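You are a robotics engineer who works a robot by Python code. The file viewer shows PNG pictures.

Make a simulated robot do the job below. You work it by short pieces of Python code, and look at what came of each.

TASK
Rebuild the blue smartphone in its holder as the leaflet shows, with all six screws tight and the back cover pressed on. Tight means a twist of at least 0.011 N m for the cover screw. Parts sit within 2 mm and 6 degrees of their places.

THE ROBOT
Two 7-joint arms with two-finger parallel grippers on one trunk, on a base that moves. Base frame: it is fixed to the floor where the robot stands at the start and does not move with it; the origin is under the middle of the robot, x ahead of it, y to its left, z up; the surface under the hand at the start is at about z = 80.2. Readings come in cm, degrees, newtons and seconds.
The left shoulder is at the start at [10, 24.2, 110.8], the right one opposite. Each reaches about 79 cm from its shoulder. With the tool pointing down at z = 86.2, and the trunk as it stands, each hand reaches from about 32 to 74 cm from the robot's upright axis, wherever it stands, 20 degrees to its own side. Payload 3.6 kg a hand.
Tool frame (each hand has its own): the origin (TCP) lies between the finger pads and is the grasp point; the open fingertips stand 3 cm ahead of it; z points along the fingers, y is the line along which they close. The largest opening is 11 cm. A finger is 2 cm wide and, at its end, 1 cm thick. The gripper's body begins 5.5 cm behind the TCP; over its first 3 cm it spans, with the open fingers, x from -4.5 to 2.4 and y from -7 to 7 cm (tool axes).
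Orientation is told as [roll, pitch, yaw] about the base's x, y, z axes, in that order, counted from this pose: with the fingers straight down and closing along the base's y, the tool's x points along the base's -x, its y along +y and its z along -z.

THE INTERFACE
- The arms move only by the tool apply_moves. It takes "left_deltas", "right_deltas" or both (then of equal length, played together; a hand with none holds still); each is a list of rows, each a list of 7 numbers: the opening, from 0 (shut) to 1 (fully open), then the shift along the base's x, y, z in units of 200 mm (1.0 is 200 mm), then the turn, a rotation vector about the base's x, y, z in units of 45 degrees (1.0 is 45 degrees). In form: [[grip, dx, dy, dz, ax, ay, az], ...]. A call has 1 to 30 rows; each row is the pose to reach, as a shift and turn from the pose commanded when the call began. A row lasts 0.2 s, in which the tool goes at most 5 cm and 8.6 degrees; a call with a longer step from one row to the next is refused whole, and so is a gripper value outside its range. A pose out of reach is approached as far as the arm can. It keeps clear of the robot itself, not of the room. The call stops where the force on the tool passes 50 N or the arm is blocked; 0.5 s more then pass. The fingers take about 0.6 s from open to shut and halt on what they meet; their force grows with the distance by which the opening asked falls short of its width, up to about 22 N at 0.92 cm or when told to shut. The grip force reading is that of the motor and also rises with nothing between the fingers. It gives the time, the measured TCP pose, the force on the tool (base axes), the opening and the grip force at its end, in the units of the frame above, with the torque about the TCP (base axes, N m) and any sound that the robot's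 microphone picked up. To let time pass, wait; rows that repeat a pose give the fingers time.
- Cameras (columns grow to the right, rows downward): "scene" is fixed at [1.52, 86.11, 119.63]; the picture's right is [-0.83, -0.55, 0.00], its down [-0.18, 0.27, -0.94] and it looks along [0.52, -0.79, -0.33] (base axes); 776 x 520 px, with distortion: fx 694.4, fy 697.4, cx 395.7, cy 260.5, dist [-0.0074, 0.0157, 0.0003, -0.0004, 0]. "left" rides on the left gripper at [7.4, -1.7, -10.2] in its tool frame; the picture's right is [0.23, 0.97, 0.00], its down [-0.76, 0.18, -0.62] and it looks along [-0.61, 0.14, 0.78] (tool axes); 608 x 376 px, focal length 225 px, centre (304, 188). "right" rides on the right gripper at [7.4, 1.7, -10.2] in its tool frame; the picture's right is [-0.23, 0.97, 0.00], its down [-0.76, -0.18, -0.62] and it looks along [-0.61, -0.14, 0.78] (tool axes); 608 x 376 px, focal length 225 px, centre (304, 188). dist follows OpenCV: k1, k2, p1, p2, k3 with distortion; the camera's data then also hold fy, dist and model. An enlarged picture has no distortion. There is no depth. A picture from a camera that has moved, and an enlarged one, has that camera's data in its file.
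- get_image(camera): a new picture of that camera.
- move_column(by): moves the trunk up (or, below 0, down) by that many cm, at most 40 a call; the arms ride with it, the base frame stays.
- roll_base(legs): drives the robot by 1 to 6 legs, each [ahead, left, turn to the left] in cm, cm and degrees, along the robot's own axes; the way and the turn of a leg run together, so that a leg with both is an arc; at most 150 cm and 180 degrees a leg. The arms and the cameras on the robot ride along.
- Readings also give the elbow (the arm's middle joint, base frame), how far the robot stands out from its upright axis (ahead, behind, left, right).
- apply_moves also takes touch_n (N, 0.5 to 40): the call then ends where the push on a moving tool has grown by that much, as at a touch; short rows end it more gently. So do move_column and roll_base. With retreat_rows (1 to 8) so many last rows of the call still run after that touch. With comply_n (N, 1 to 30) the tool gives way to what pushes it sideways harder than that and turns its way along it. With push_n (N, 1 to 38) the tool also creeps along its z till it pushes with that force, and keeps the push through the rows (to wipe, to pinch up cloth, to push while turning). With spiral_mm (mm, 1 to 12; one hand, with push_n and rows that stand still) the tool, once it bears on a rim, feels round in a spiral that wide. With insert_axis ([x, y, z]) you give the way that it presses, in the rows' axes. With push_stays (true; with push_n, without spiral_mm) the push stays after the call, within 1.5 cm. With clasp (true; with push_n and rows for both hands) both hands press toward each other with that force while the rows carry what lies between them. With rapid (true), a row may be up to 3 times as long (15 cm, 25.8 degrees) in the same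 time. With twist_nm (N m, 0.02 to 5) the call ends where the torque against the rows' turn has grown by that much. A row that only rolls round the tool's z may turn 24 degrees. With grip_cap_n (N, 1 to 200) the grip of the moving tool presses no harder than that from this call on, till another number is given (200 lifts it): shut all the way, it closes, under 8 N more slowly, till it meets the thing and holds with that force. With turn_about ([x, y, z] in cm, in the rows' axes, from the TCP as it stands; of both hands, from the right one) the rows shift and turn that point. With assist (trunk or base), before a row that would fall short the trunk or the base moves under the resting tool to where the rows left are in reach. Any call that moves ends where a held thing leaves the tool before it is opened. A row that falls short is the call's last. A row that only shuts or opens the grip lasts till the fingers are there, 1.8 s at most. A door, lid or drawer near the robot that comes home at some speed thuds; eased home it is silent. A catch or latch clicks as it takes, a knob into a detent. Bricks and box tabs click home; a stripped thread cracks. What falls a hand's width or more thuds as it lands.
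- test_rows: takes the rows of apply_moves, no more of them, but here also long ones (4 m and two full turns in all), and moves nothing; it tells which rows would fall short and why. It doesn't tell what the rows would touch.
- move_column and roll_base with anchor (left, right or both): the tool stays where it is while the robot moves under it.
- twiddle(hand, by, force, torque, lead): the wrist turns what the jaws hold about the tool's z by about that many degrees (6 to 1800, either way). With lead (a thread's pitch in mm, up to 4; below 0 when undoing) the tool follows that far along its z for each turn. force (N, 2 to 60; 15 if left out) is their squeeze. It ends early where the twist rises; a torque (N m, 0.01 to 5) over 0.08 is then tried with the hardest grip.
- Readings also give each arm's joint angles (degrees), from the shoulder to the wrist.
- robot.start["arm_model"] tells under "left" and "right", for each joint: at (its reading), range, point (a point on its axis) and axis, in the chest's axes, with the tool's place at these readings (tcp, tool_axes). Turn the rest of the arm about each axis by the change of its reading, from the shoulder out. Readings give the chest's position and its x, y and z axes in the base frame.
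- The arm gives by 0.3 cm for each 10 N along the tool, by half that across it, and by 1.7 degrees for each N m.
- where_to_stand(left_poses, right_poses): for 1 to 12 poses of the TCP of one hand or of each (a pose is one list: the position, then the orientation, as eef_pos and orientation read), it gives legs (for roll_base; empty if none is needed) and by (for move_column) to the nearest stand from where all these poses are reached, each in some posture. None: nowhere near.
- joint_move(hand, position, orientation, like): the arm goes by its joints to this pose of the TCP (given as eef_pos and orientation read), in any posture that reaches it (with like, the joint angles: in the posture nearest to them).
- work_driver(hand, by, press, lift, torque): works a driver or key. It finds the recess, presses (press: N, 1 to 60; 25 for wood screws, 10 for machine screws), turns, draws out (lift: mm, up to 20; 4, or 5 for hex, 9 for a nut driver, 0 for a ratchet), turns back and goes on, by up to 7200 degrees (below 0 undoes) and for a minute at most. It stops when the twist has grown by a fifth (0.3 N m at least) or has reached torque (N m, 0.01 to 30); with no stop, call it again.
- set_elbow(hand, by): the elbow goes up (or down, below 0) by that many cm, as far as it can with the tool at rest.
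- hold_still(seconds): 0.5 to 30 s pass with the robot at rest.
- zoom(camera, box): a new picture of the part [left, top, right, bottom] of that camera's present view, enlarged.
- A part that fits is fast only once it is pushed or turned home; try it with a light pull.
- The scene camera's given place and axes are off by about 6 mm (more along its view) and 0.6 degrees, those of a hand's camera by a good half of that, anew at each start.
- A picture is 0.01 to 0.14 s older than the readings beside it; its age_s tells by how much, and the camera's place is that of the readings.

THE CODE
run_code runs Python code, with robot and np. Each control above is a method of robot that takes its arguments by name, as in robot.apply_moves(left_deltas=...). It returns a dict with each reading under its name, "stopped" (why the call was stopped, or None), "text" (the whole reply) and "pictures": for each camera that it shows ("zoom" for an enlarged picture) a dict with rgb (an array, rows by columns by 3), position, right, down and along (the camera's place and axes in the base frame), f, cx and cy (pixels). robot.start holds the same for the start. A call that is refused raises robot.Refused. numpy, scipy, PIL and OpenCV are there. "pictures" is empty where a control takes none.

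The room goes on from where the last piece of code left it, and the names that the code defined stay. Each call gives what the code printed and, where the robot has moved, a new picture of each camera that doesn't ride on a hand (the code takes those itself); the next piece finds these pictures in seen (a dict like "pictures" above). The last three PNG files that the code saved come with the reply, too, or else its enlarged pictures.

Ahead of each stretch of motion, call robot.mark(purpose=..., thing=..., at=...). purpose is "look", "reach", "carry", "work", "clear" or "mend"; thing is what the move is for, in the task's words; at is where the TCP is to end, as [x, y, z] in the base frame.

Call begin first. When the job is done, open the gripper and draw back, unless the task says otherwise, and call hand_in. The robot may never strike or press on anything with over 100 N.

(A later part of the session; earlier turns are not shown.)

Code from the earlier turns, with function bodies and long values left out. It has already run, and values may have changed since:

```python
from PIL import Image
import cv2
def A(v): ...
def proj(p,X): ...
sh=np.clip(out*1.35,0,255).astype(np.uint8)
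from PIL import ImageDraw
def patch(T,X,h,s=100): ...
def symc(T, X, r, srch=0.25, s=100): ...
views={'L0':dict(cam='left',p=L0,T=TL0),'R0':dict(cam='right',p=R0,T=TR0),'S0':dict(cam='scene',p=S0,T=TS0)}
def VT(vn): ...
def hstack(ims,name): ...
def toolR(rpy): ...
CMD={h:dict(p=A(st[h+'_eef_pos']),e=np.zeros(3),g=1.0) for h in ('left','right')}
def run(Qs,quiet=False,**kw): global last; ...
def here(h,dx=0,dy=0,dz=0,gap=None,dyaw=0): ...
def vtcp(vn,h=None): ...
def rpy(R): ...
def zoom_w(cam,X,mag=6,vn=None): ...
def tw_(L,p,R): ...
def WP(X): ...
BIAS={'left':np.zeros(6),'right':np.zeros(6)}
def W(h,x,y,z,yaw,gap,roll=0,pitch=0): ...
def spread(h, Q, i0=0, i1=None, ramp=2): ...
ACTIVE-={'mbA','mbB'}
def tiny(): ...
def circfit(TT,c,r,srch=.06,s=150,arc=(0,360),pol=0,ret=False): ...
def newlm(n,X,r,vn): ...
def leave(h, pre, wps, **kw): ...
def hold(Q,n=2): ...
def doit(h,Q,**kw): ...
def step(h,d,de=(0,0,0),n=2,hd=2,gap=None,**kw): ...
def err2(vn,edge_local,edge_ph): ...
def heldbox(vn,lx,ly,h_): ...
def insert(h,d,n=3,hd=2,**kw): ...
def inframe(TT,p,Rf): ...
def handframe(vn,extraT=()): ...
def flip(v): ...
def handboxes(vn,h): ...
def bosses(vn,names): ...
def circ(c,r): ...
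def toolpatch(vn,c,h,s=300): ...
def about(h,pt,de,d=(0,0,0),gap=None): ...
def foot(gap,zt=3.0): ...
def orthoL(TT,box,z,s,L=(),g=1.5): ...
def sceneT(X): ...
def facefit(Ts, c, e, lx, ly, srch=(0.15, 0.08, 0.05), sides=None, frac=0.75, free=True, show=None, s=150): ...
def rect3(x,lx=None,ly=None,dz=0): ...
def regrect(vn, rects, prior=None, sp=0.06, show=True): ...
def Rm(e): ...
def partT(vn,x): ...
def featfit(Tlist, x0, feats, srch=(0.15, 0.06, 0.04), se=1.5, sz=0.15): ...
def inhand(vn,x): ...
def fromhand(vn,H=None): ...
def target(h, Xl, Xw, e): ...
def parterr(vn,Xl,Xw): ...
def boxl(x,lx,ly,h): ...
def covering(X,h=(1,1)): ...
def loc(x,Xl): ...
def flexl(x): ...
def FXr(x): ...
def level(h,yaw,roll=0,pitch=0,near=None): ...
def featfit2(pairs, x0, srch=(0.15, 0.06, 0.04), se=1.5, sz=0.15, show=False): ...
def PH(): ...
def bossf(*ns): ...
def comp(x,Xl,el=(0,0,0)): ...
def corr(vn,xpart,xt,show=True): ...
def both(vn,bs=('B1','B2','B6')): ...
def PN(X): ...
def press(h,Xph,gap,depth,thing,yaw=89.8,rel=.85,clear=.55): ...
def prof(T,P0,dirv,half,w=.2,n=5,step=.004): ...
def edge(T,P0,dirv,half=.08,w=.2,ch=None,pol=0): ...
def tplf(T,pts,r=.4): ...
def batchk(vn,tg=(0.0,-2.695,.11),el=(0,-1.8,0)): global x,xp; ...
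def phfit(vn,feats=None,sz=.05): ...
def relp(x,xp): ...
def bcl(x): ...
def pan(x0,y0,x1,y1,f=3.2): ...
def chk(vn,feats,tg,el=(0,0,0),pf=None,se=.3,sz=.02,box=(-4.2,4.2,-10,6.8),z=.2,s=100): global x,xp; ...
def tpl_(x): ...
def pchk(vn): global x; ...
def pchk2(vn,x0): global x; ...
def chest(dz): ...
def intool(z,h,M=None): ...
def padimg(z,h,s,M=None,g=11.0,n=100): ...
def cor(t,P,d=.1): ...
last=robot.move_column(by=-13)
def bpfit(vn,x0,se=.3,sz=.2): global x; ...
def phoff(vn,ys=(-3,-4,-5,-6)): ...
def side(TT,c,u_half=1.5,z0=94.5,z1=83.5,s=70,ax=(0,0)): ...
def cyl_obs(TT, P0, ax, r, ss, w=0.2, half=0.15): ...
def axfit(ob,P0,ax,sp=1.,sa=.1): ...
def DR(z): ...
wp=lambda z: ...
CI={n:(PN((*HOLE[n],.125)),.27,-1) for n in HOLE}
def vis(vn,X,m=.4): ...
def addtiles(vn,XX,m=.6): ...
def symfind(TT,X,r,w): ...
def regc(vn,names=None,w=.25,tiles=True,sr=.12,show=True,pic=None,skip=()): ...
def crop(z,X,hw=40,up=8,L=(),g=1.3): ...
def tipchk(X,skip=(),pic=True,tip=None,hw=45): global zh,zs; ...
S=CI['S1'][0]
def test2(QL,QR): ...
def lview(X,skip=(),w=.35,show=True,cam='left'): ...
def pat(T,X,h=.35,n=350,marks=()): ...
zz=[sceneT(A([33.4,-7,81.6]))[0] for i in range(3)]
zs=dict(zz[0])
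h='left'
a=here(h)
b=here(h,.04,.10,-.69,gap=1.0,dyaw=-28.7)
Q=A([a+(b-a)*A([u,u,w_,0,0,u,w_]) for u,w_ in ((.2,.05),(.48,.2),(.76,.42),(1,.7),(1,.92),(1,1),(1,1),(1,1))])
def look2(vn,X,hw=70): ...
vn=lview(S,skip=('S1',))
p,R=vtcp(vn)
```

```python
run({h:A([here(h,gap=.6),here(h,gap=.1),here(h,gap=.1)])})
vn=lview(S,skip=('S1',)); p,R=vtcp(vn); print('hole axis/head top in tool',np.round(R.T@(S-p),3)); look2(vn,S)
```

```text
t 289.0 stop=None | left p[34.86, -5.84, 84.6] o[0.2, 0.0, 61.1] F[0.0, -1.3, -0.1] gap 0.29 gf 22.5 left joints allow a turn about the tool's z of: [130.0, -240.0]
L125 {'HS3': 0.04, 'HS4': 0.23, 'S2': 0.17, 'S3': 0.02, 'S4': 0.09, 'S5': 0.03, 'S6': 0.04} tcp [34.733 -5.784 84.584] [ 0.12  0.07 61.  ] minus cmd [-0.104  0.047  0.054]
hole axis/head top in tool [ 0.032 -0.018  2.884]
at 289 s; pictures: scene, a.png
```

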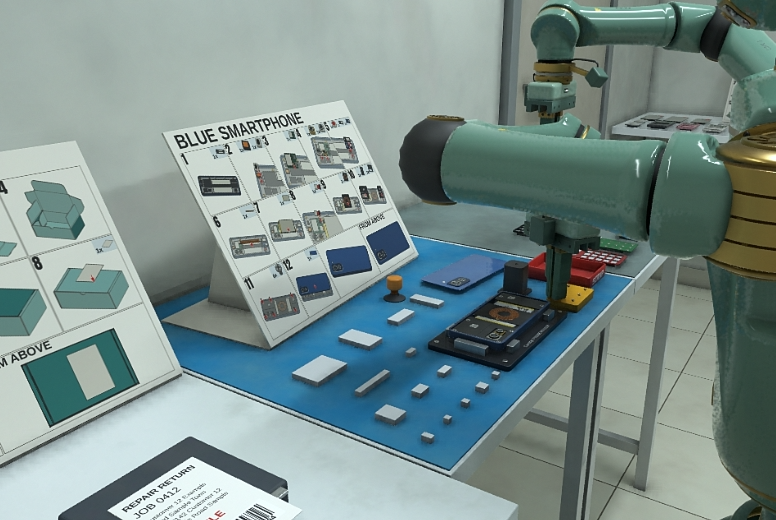

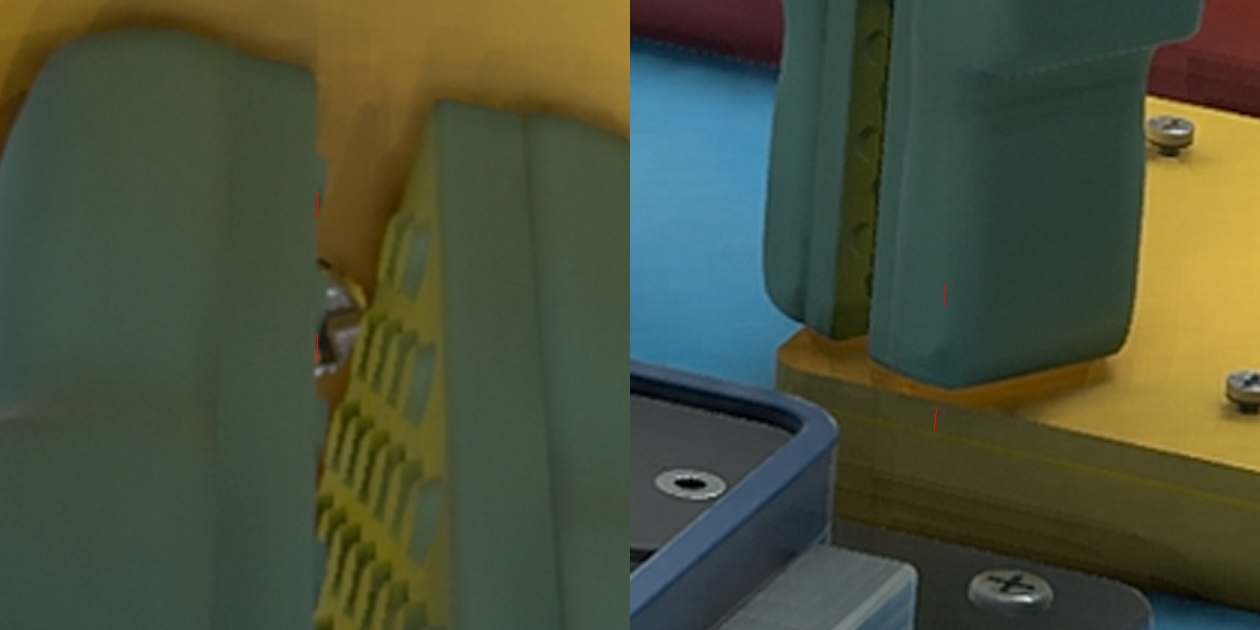

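```python
BIAS['left']=A([.11,-.02,-.06,-.1,.05,.1])
del CI['S1']; ACTIVE.discard('S1')
H=CI['B6'][0]; print(H)
robot.mark(purpose='carry',thing='screw',at=[H[0],H[1],85.85])
Q=leave(h,[(0,0,.15),(0,0,.4),(0,0,.9)],[here(h,0,.3,2.9),np.r_[W(h,H[0],H[1]-.4,87.6,180,0)[:6],.1],np.r_[W(h,H[0],H[1],86.56,180,0)[:6],.1]],blend=1.5)
Q=spread(h,Q,2,len(Q)-1); print(len(Q)); doit(h,hold(Q,2))
vn=lview(H,skip=('B6',)); p,R=vtcp(vn); print('hole in tool',np.round(R.T@(H-p),3)); look2(vn,p+R@A([0,0,3.4]))
```

```text
[34.39719616  0.64643077 82.531     ]
22
t 293.9 stop=None | left p[34.66, 0.66, 86.54] o[-0.2, 0.0, 179.7] F[-0.2, 0.0, 0.1] gap 0.29 gf 21.9 left joints allow a turn about the tool's z of: [250.0, -130.0]
L126 {'B3': 0.04, 'B4': 0.11, 'B5': 0.05, 'HS2': 0.08, 'HS3': 0.2, 'HS4': 0.22, 'S2': 0.04, 'S3': 0.07, 'coil': 0.11, 'S4': 0.09, 'S5': 0.03, 'S6': 0.02} tcp [34.471  0.623 86.619] [-2.9000e-01 -2.0000e-02  1.7967e+02] minus cmd [-0.036 -0.004  0.119]
hole in tool [-7.300e-02 -2.000e-03  4.088e+00]
at 294 s; pictures: scene, a.png
```

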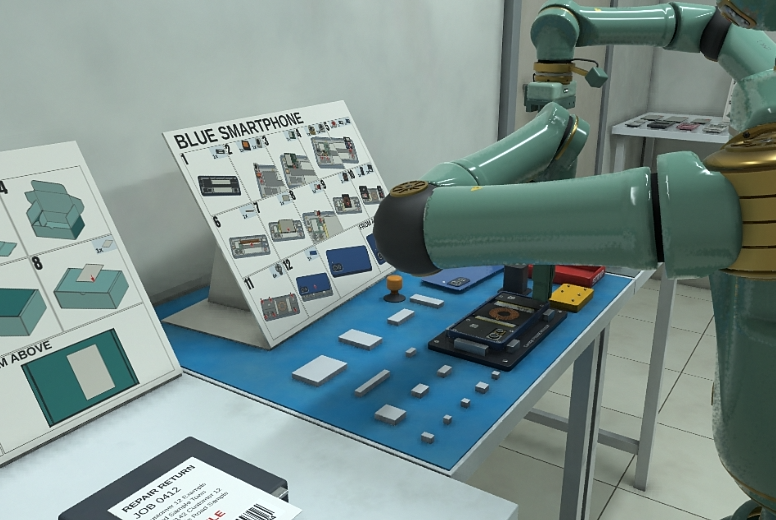

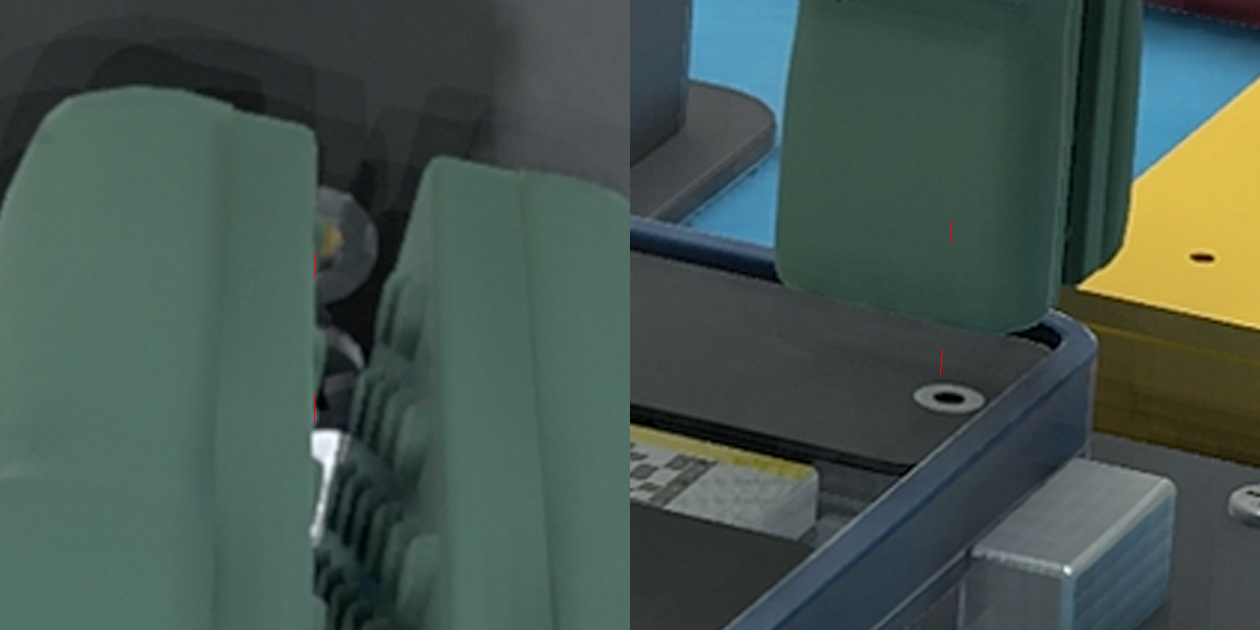

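```python
def avgzoom(cam,X,vn,n=6):
    zz=[zoom_w(cam,X,vn=vn) for i in range(n)]; z=dict(zz[0]); z['rgb']=np.mean([q['rgb'].astype(float) for q in zz],0).round().astype(np.uint8); return z
def circ3(c,r,ax=(0,0,1),n=40):
    ax=A(ax)/np.linalg.norm(ax); e1=np.cross([0,1,0],ax); e1/=np.linalg.norm(e1); e2=np.cross(ax,e1); t=np.linspace(0,2*np.pi,n+1)[:,None]; return A(c)+r*(np.cos(t)*e1+np.sin(t)*e2)
def screwL(c,ax=(0,0,1),L=.54): ax=A(ax)/np.linalg.norm(ax); return [circ3(c,.19,ax),circ3(A(c)+.14*ax,.19,ax),circ3(A(c)+L*ax,.1,ax)]
za=avgzoom('left',p+R@A([0,0,3.2]),vn); zt=intool(za,'left')
def toolcrop(zt,L=(),g=2.2,hw=35,up=10,X=(0,0,3.15)): return crop(zt,X,hw=hw,up=up,L=L,g=g)
hstack([toolcrop(zt),toolcrop(zt,screwL((.04,0,2.89)))],'a.png')
zz=[sceneT(p+R@A([0,0,3.4]))[0] for i in range(4)]; zs=dict(zz[0]); zs['rgb']=np.mean([z['rgb'].astype(float) for z in zz],0).astype(np.uint8)
hstack([crop(zs,p+R@A([0,0,3.6]),hw=35,up=10,g=2,L=L) for L in ((),tw_(screwL((.04,0,2.89))[2:],p,R)+[circ3(H,.27)])],'b.png')
```

```text
at 294 s; pictures: a.png, b.png
```

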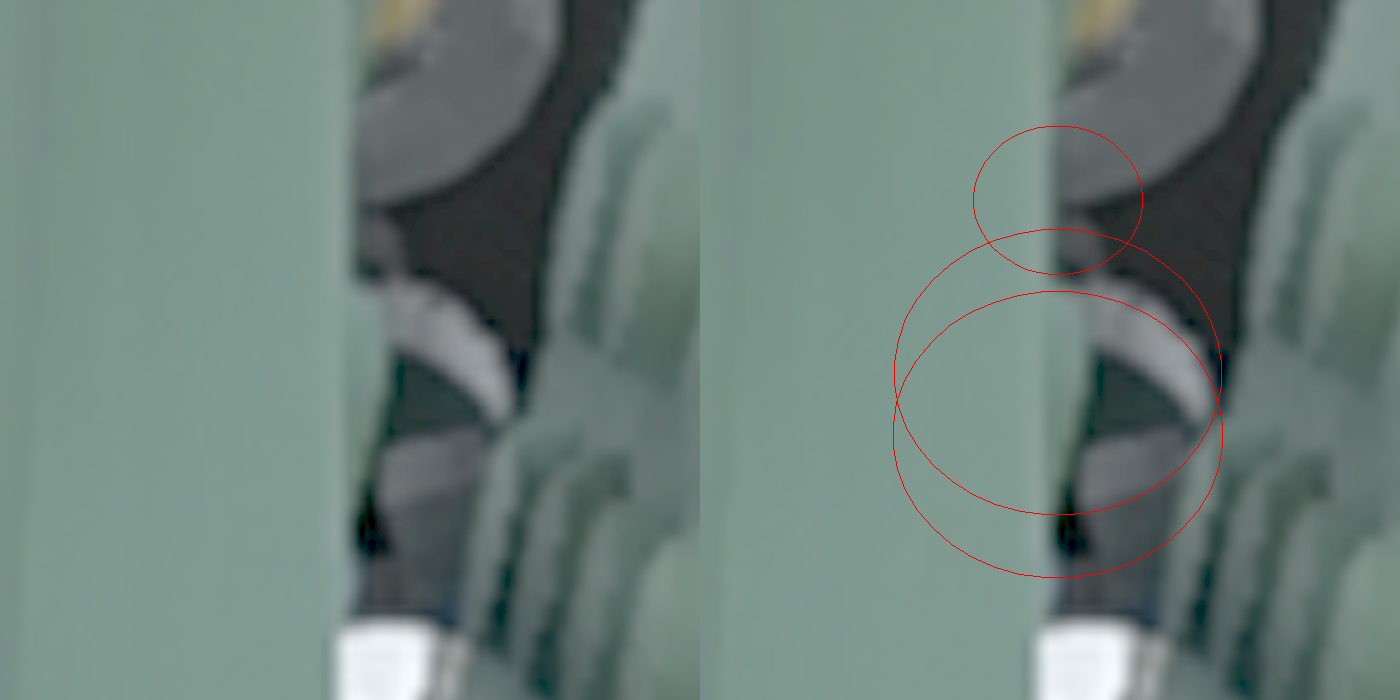

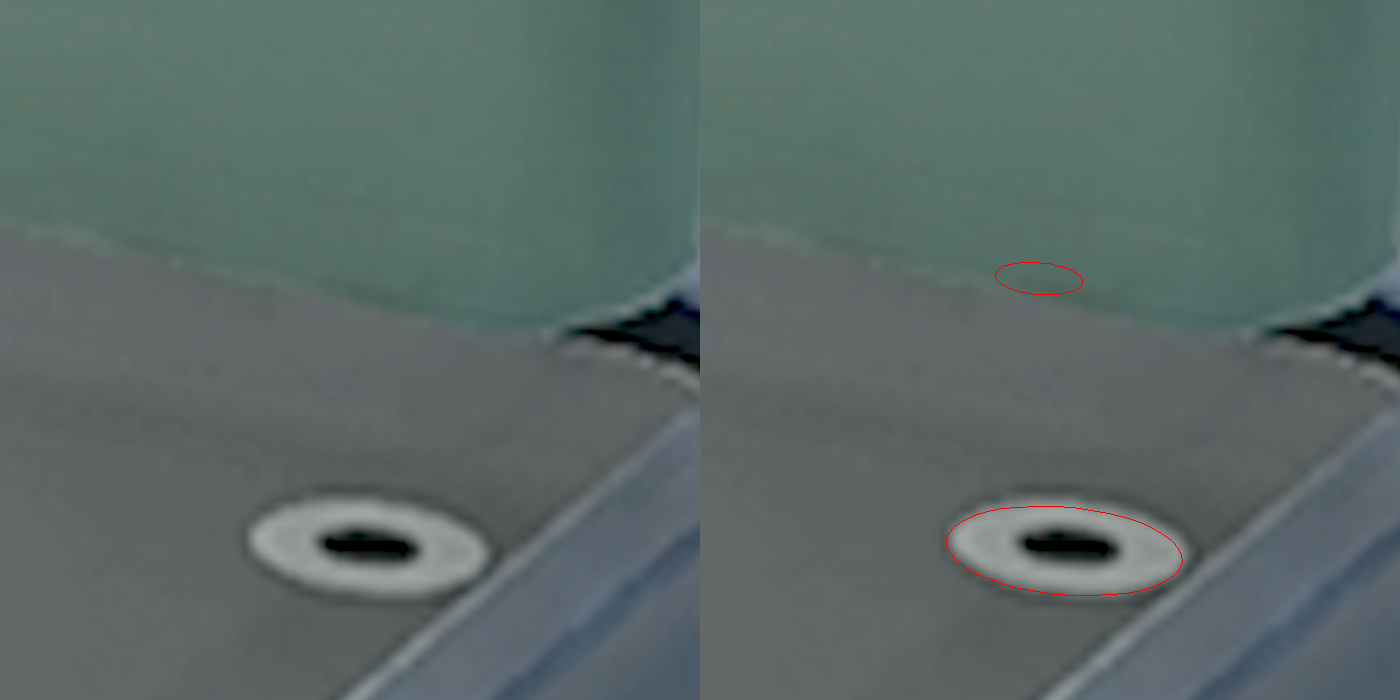

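```python
k_=2400/1800
Image.fromarray(sh[int(875*k_):int(960*k_),int(295*k_):int(380*k_)].astype(np.uint8)).resize((850,850),Image.BICUBIC).save('a.png')
T=VT(vn); addtiles(vn,[S]); T=VT(vn)
hstack([pat(T,(S[0],S[1],81.42)),pat(VT('R14'),CI['B6'][0]),pat(VT('R14'),CI['B3'][0]),pat(VT('R18'),CI['B6'][0]),pat(VT('L121'),CI['B5'][0])],'b.png')
for z in (81.35,81.4,81.45,81.5): print(z,circfit(T,(S[0],S[1],z),.1,srch=.06))
zz=[sceneT(A([33.4,-7,81.6]))[0] for i in range(6)]; zs=dict(zz[0]); zs['rgb']=np.mean([z['rgb'].astype(float) for z in zz],0).astype(np.uint8)
hstack([crop(zs,A([*X[:2],81.5]),hw=20,up=12,L=[[A([*X[:2],z])+[.3,.1,0],A([*X[:2],z])+[.4,.14,0]] for z in (81.7,81.6,81.5,81.4,81.3)]) for X in (S,CI['S4'][0],CI['S2'][0])],'c.png')
```

```text
81.35 (array([34.68990754, -5.87475339, 81.35      ]), np.float64(0.09210258971039624), 0.0010699543378818732, 60)
81.4 (array([34.71391851, -5.84872072, 81.4       ]), np.float64(0.09181532615879438), 0.001120929858085748, 60)
81.45 (array([34.73784663, -5.82259455, 81.45      ]), np.float64(0.0914986193670088), 0.0011520108676157104, 60)
81.5 (array([34.76171204, -5.79645957, 81.5       ]), np.float64(0.09122929788146956), 0.0011554601923883107, 60)
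at 294 s; pictures: a.png, b.png, c.png
```

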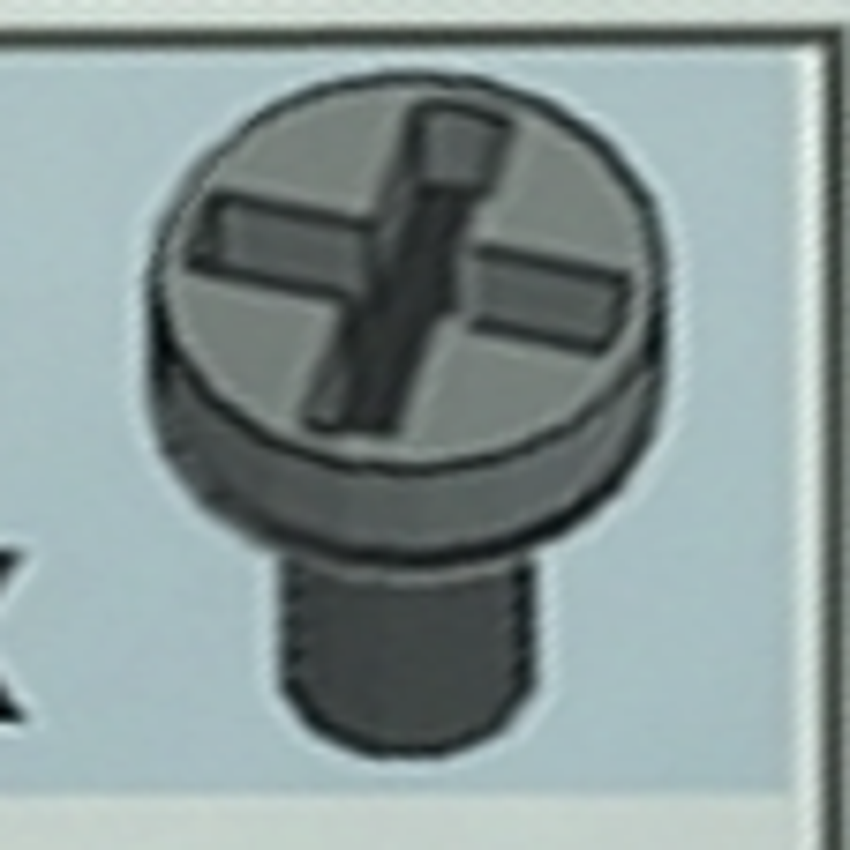

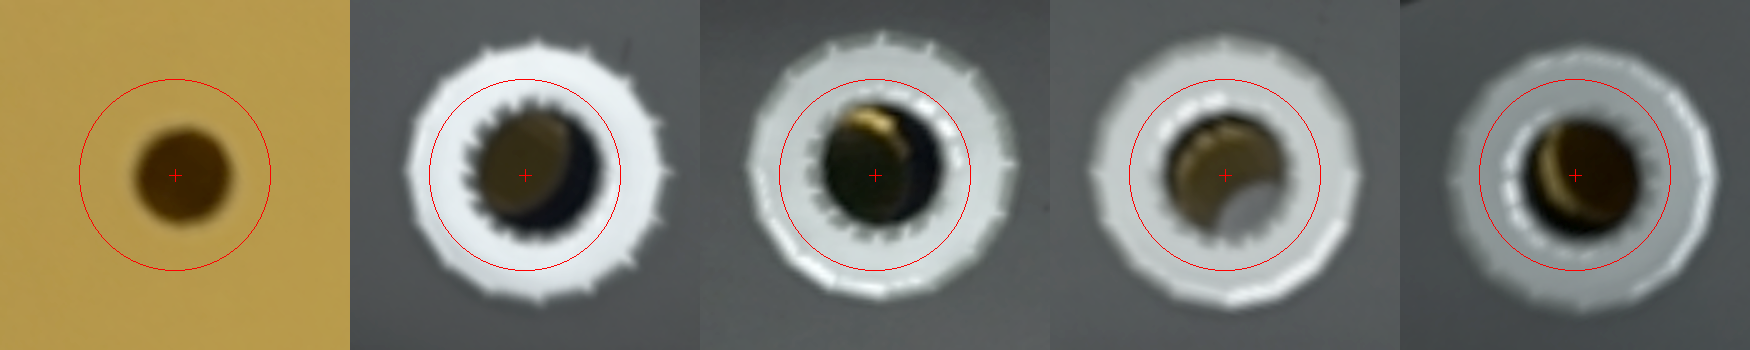

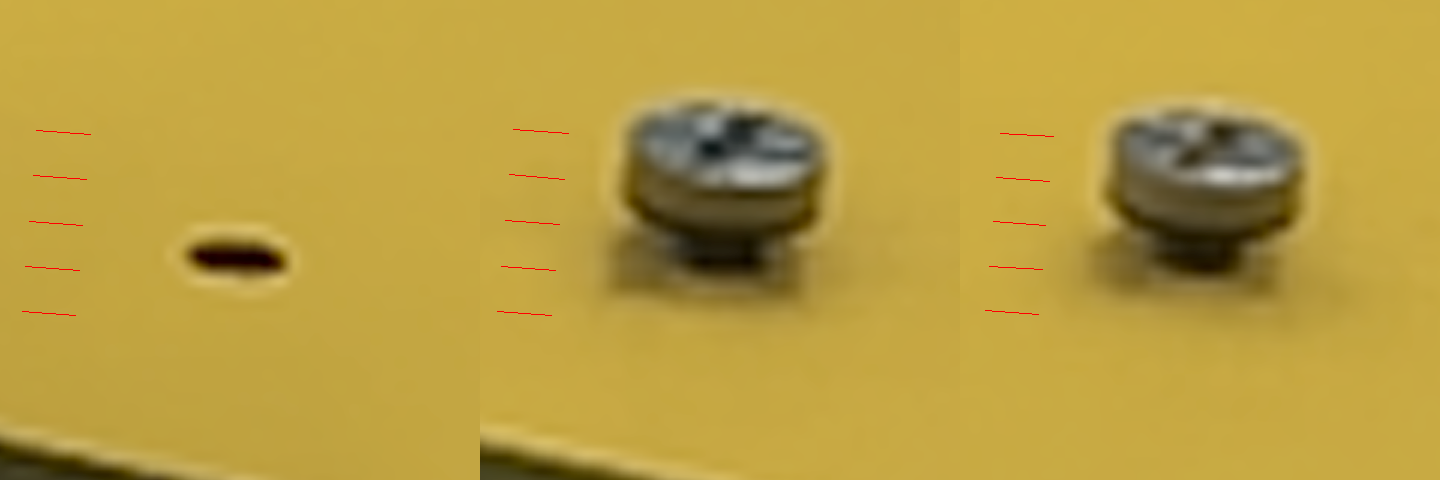

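```python
def screwL(c,ax=(0,0,1),L=.44): ax=A(ax)/np.linalg.norm(ax); return [circ3(c,.178,ax),circ3(A(c)+.115*ax,.178,ax),circ3(A(c)+L*ax,.083,ax)]
hstack([toolcrop(zt,hw=30),toolcrop(zt,screwL((.01,0,2.89)),hw=30),toolcrop(zt,screwL((-.015,-.01,2.89),(0.05,0,1)),hw=30)],'a.png')
z25=[t for t in VT('L125') if (np.abs(proj(intool(t,'left'),A([0,0,3.1]))-[304,188])<[270,150]).all()][0]
hstack([toolcrop(intool(z25,'left'),hw=30,g=1.5),toolcrop(intool(z25,'left'),screwL((.01,0,2.89)),hw=30,g=1.5)],'b.png')
```

```text
at 294 s; pictures: a.png, b.png
```

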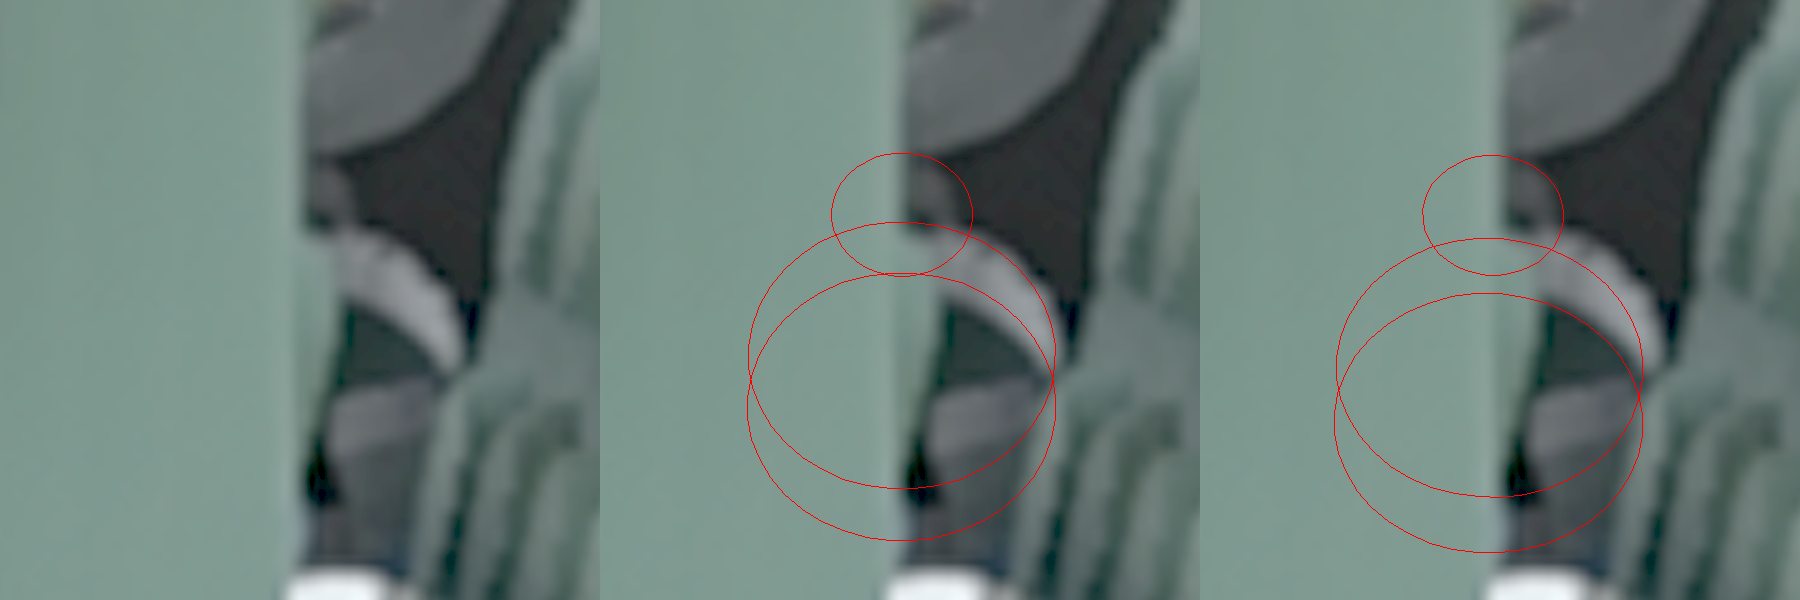

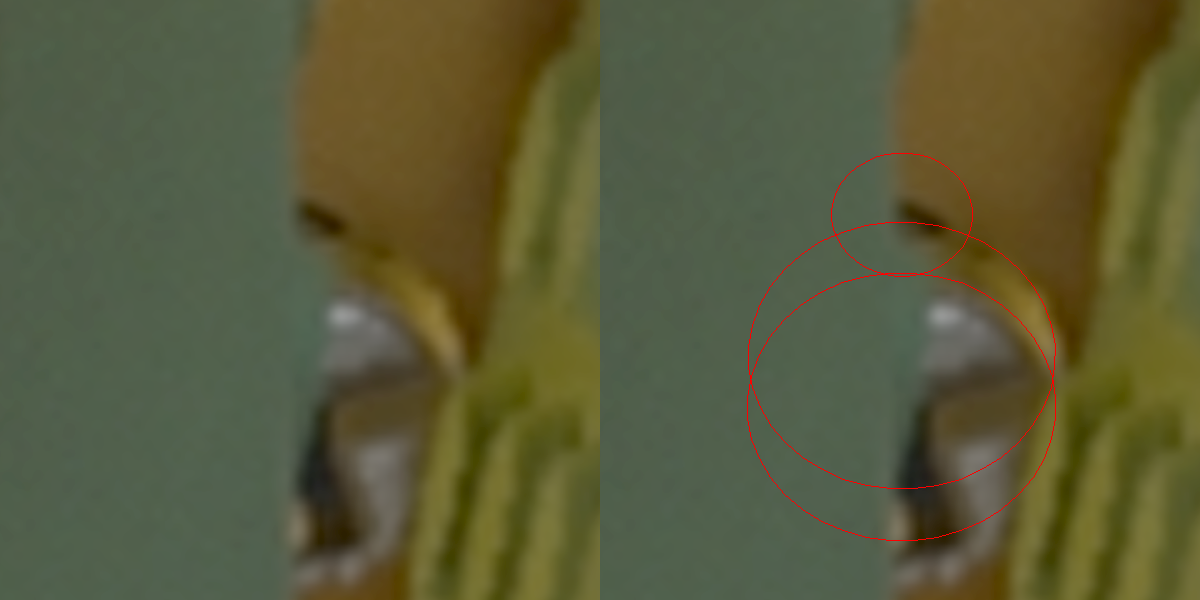

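```python
def screwL(c,ax=(0,0,1),L=.48): ax=A(ax)/np.linalg.norm(ax); return [circ3(c,.2,ax),circ3(A(c)+.12*ax,.2,ax),circ3(A(c)+L*ax,.095,ax)]
ST=A([-.03,-.01,3.37]); LL=[]
def holechk(n,pic=True):
    global vn,p,R
    H=CI[n][0]; vn=lview(H,skip=(n,),show=pic); p,R=vtcp(vn); t=p+R@ST; d=H-t
    tc=CMD['left']['p']+toolR(CMD['left']['e'])@ST; LL.append((vn,last['time_s'],tc,t))
    print(vn,'to go',np.round(d,3),'tip-cmd',np.round(t-tc,3),'rpy',np.round(rpy(R),2))
    if pic:
        za=avgzoom('left',p+R@A([0,0,3.2]),vn,3); zs=sceneT(H)[0]
        hstack([crop(za,t,hw=45,up=7,g=2),crop(za,t,hw=45,up=7,g=2,L=[circ3(H,.27),circ3(H,.12),circ3(t,.095)]),crop(zs,H,hw=63,up=5,g=1.6)],'a.png')
    return d
step(h,(-.04,-.01,-.55),n=3,hd=2); d=holechk('B6')
```

```text
t 295.2 stop=None | left p[34.42, 0.64, 86.04] o[-0.2, 0.0, -179.7] F[-0.2, 0.1, -0.2] gap 0.29 gf 22.0 left joints allow a turn about the tool's z of: [250.0, -130.0]
L127 {'B3': 0.04, 'B4': 0.12, 'B5': 0.06, 'HS2': 0.12, 'HS3': 0.2, 'HS4': 0.15, 'S3': 0.05, 'coil': 0.11, 'S4': 0.12, 'S5': 0.04, 'S6': 0.03} tcp [34.371  0.659 86.038] [-3.2000e-01 -3.0000e-02 -1.7985e+02] minus cmd [-0.096  0.043  0.088]
L127 to go [ 0.058 -0.042 -0.137] tip-cmd [-0.101  0.056  0.088] rpy [-3.2000e-01 -3.0000e-02 -1.7985e+02]
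at 295 s; pictures: scene, a.png
```

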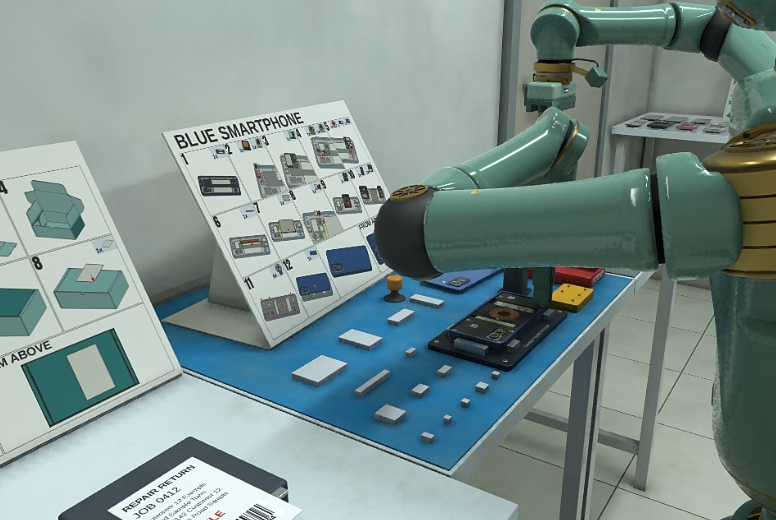

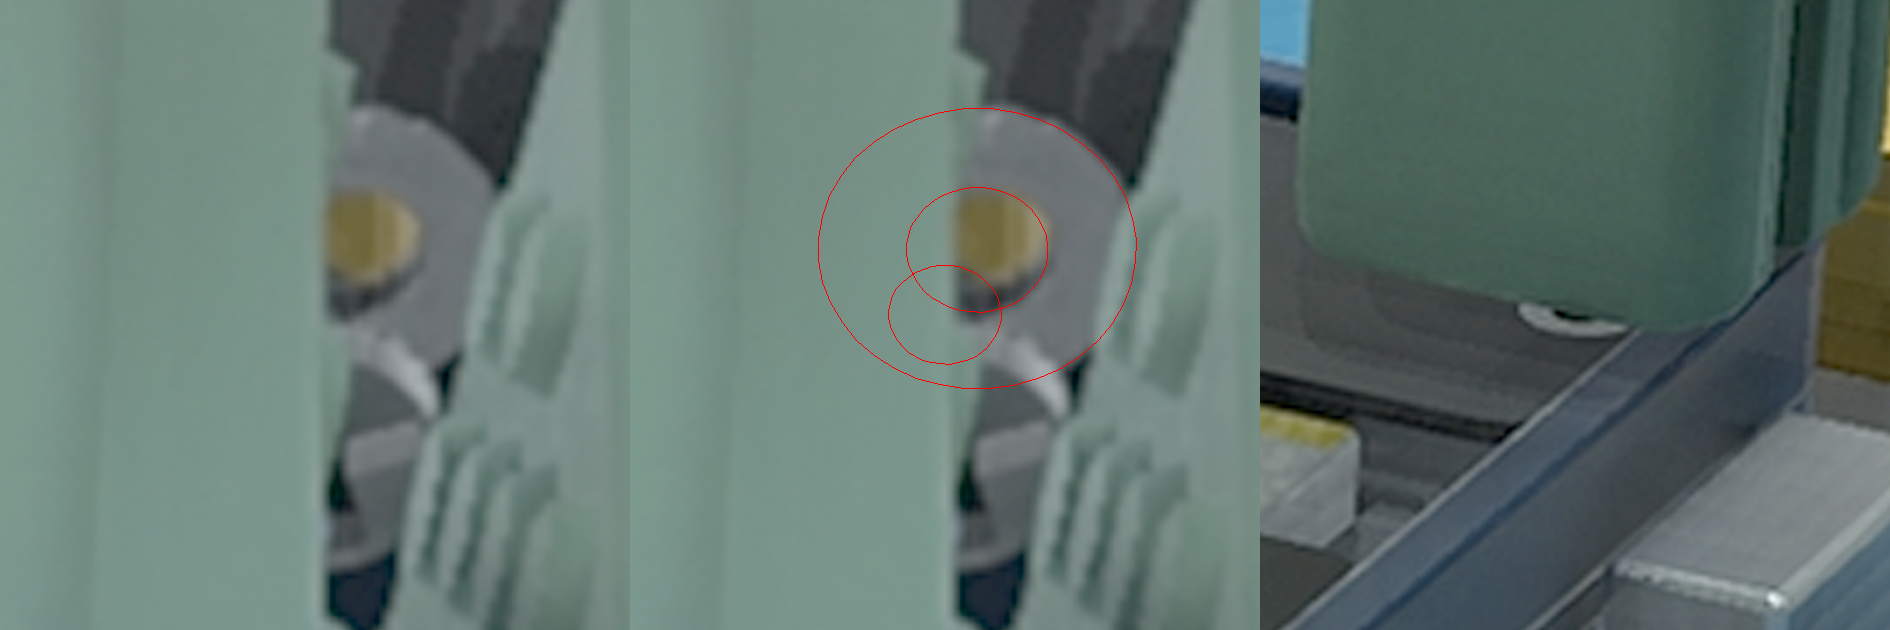

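```python
step(h,(.045,-.03,-.11),n=1,hd=3); d=holechk('B6')
```

```text
t 296.1 stop=None | left p[34.52, 0.58, 85.85] o[-0.2, 0.0, -179.7] F[-0.5, 0.1, -0.1] gap 0.29 gf 21.9 left joints allow a turn about the tool's z of: [250.0, -130.0]
L128 {'B3': 0.11, 'B4': 0.09, 'B5': 0.06, 'HS2': 0.13, 'HS3': 0.08, 'HS4': 0.18, 'S2': 0.03, 'S3': 0.02, 'coil': 0.02, 'S4': 0.07, 'S5': 0.03, 'S6': 0.02} tcp [34.357  0.57  85.896] [-3.7000e-01 -1.0000e-01 -1.7988e+02] minus cmd [-0.155 -0.016  0.056]
L128 to go [0.076 0.045 0.004] tip-cmd [-0.164 -0.001  0.057] rpy [-3.7000e-01 -1.0000e-01 -1.7988e+02]
at 296 s; pictures: scene, a.png
```

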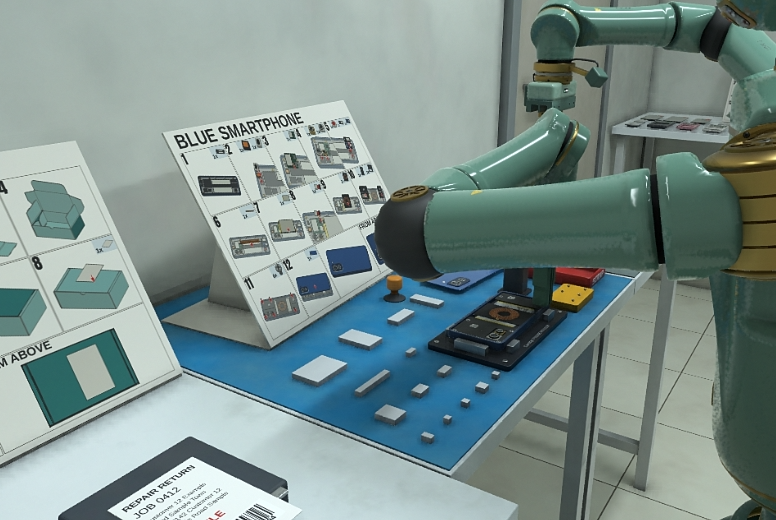

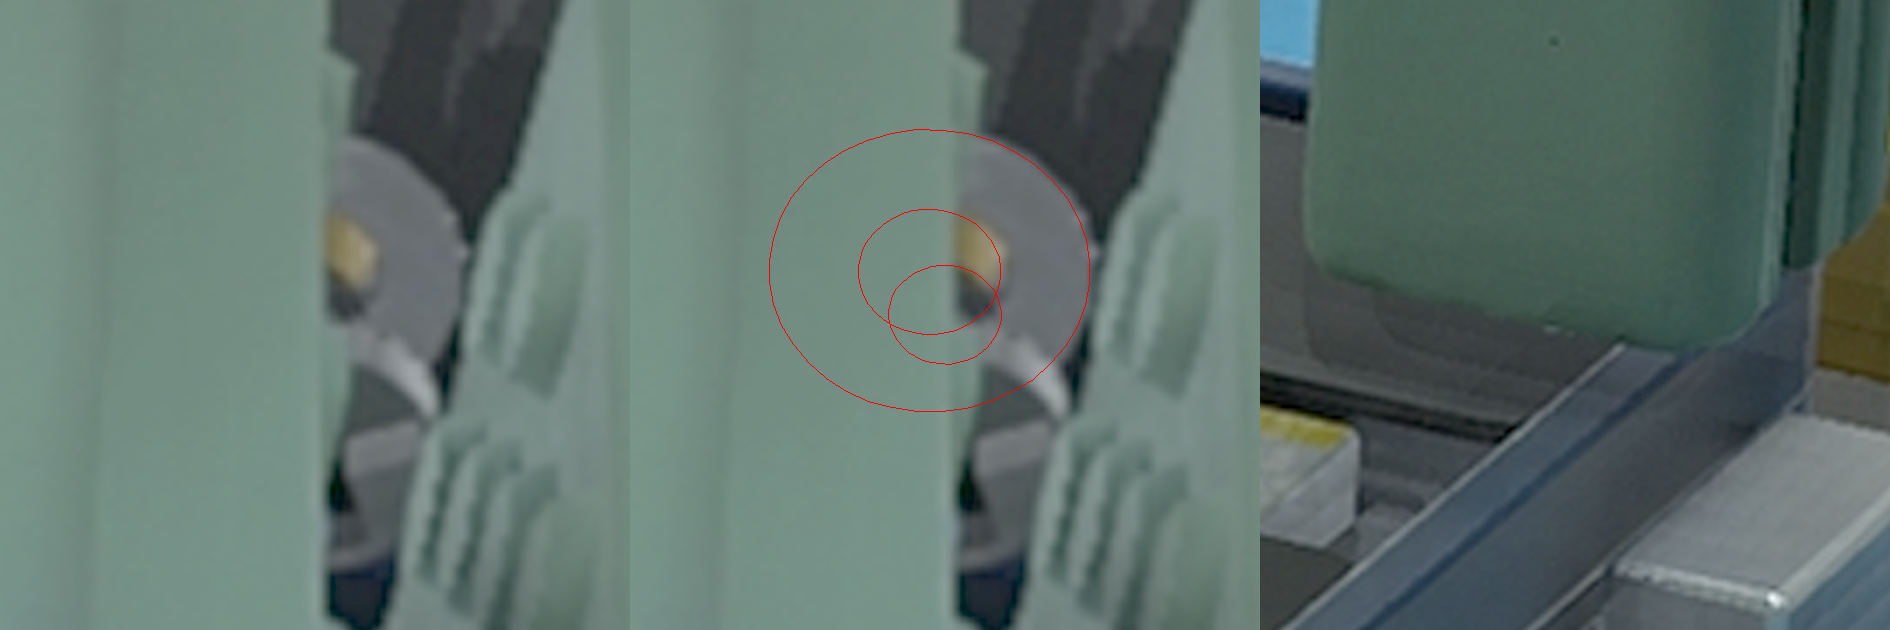

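```python
step(h,(.06,.025,-.02),n=1,hd=3); print(last['left_mean force']); d=holechk('B6')
```

```text
t 297.0 stop=None | left p[34.53, 0.58, 85.85] o[-0.2, 0.0, -179.7] F[0.6, 0.1, 0.1] gap 0.29 gf 21.6 left joints allow a turn about the tool's z of: [250.0, -130.0]
[0.07, 0.13, -0.39]
L129 {'B3': 0.1, 'B4': 0.09, 'B5': 0.06, 'HS2': 0.15, 'HS3': 0.07, 'HS4': 0.12, 'S2': 0.03, 'S3': 0.01, 'coil': 0.03, 'S4': 0.08, 'S5': 0.01, 'S6': 0.03} tcp [34.362  0.578 85.896] [-3.7000e-01 -1.1000e-01 -1.7987e+02] minus cmd [-0.21  -0.033  0.076]
L129 to go [0.071 0.036 0.005] tip-cmd [-0.219 -0.017  0.076] rpy [-3.7000e-01 -1.1000e-01 -1.7987e+02]
at 297 s; pictures: scene, a.png
```

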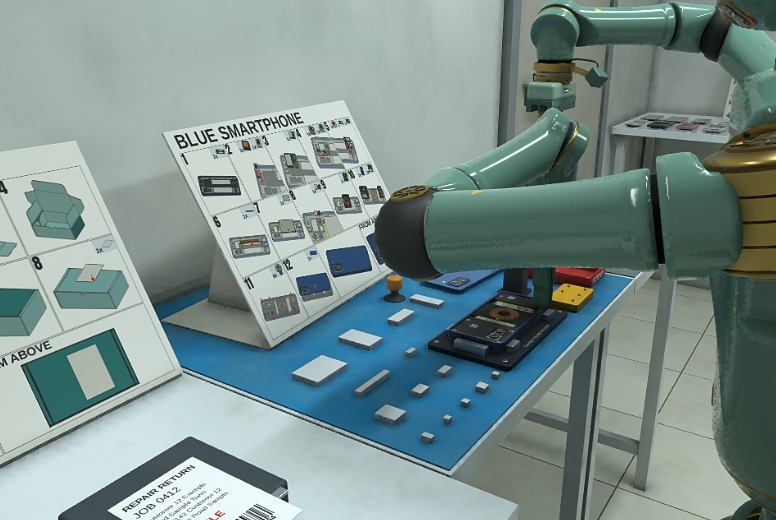

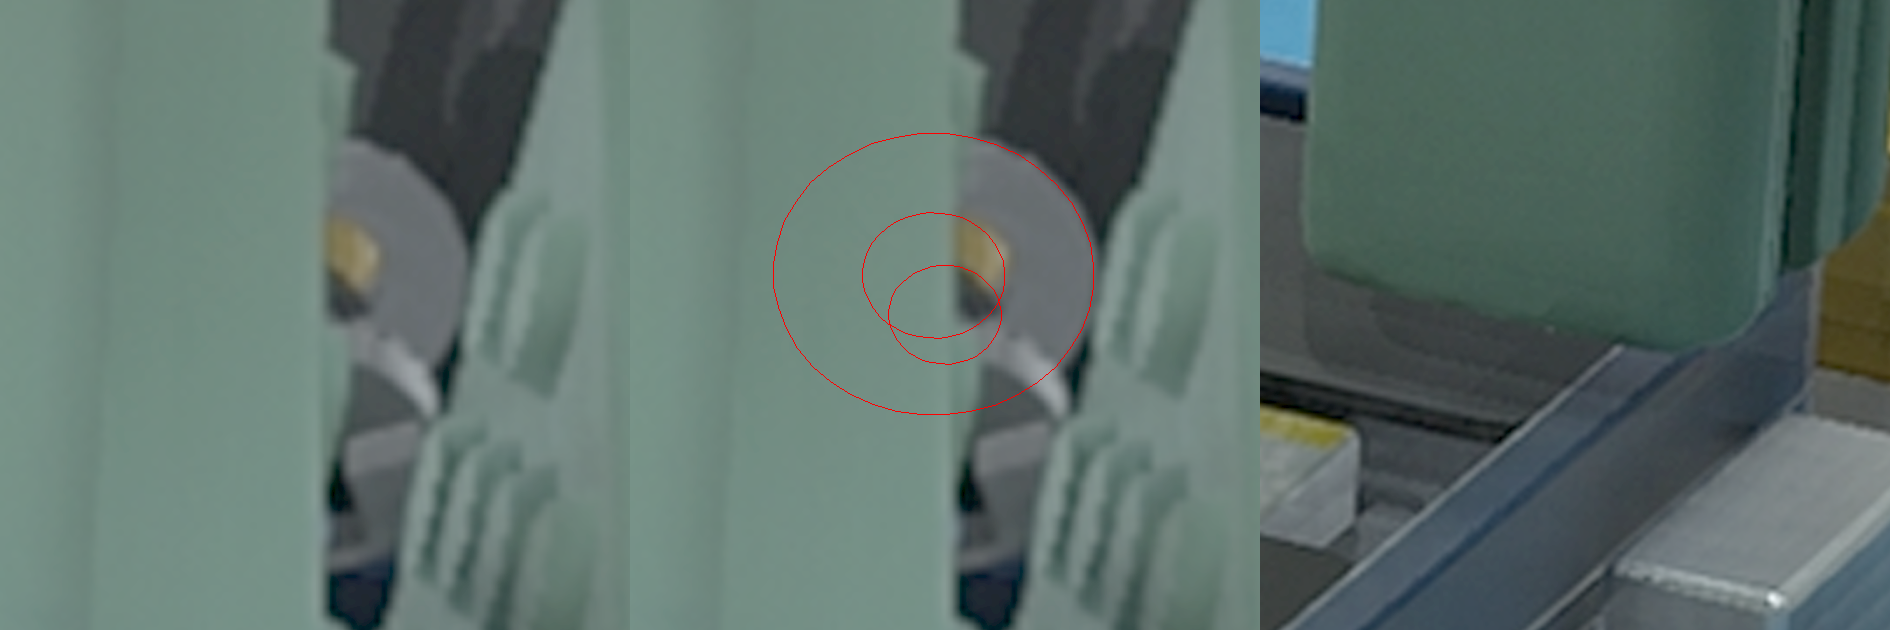

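```python
step(h,(0,0,-.11),n=2,hd=2); print(last['left_mean force'],last.get('heard')); d=holechk('B6')
```

```text
t 297.9 stop=None | left p[34.65, 0.58, 85.87] o[-0.2, -0.1, -179.7] F[-1.1, -0.1, -0.6] gap 0.29 gf 21.7 left joints allow a turn about the tool's z of: [250.0, -130.0]
[-1.32, -0.59, 0.87] None
L130 {'B3': 0.04, 'B4': 0.1, 'B5': 0.05, 'HS2': 0.11, 'HS3': 0.18, 'HS4': 0.15, 'S3': 0.1, 'coil': 0.11, 'S5': 0.06, 'S6': 0.05} tcp [34.471  0.626 85.862] [-3.2000e-01 -1.3000e-01 -1.7984e+02] minus cmd [-0.101  0.014  0.152]
L130 to go [-0.036 -0.008  0.038] tip-cmd [-0.112  0.027  0.153] rpy [-3.2000e-01 -1.3000e-01 -1.7984e+02]
at 298 s; pictures: scene, a.png
```

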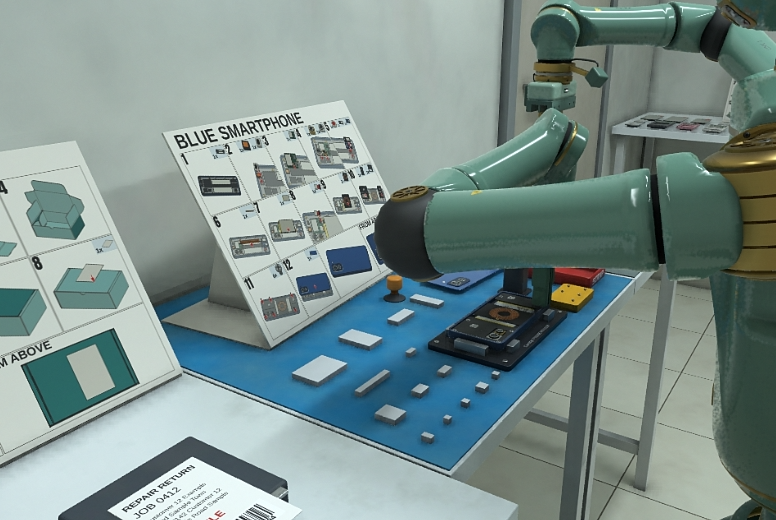

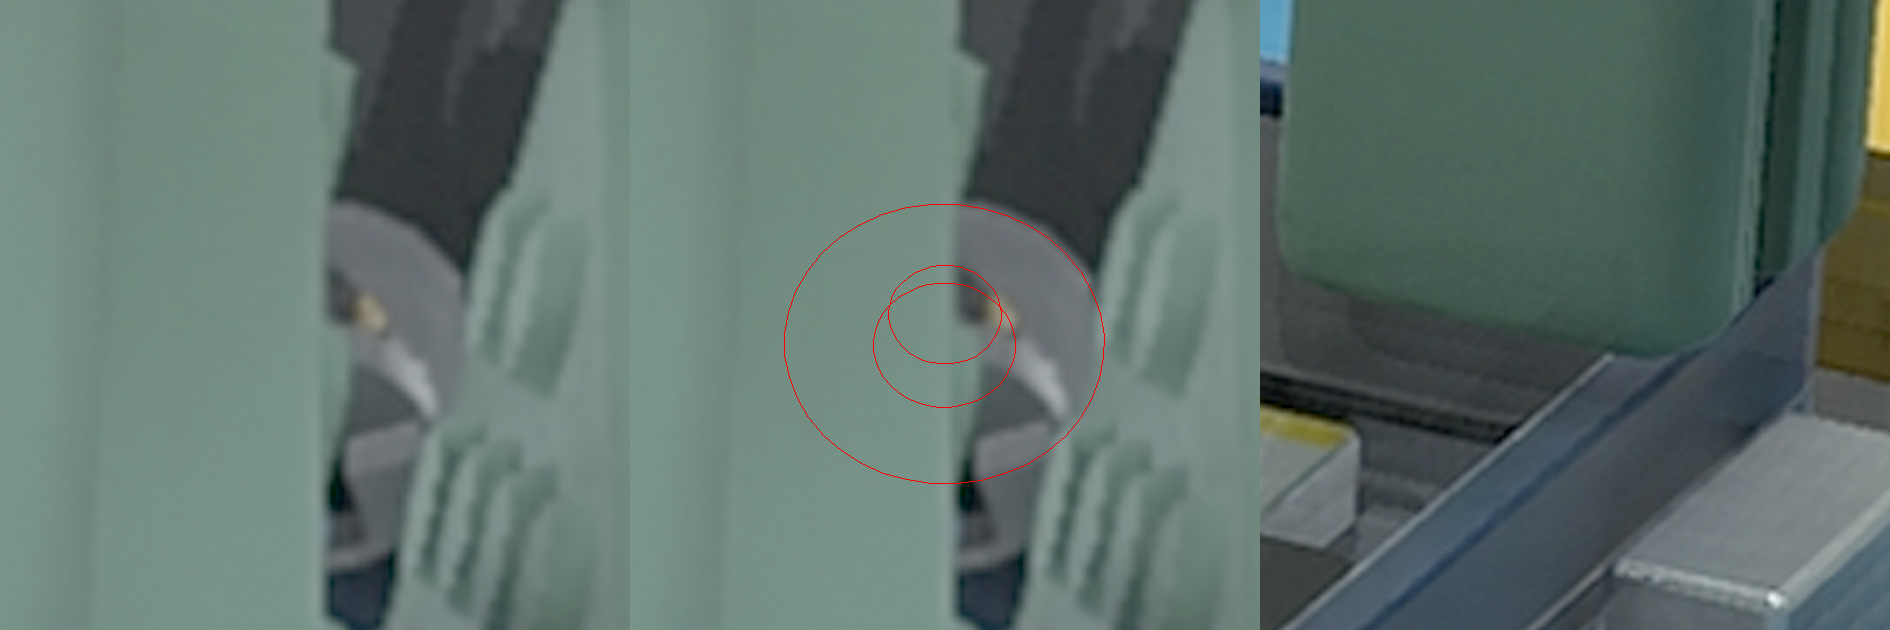

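```python
step(h,(-.035,-.01,-.07),n=1,hd=3); print(last['left_mean force'],last['left_ft_torque'],last.get('heard')); d=holechk('B6')
```

```text
t 298.8 stop=None | left p[34.56, 0.57, 85.64] o[-0.3, 0.0, -179.7] F[-0.3, 0.8, 1.8] gap 0.29 gf 21.7 left joints allow a turn about the tool's z of: [250.0, -130.0]
[0.06, 1.02, 1.12] [0.03, -0.01, 0.01] None
L131 {'B3': 0.02, 'B4': 0.11, 'B5': 0.05, 'HS2': 0.14, 'HS3': 0.16, 'HS4': 0.38, 'S2': 0.05, 'S3': 0.05, 'coil': 0.08, 'S4': 0.13, 'S5': 0.02, 'S6': 0.01} tcp [34.442  0.598 85.748] [-3.4000e-01 -1.7000e-01 -1.7986e+02] minus cmd [-0.095 -0.004  0.108]
L131 to go [-0.005  0.019  0.153] tip-cmd [-0.108  0.011  0.108] rpy [-3.4000e-01 -1.7000e-01 -1.7986e+02]
at 299 s; pictures: scene, a.png
```

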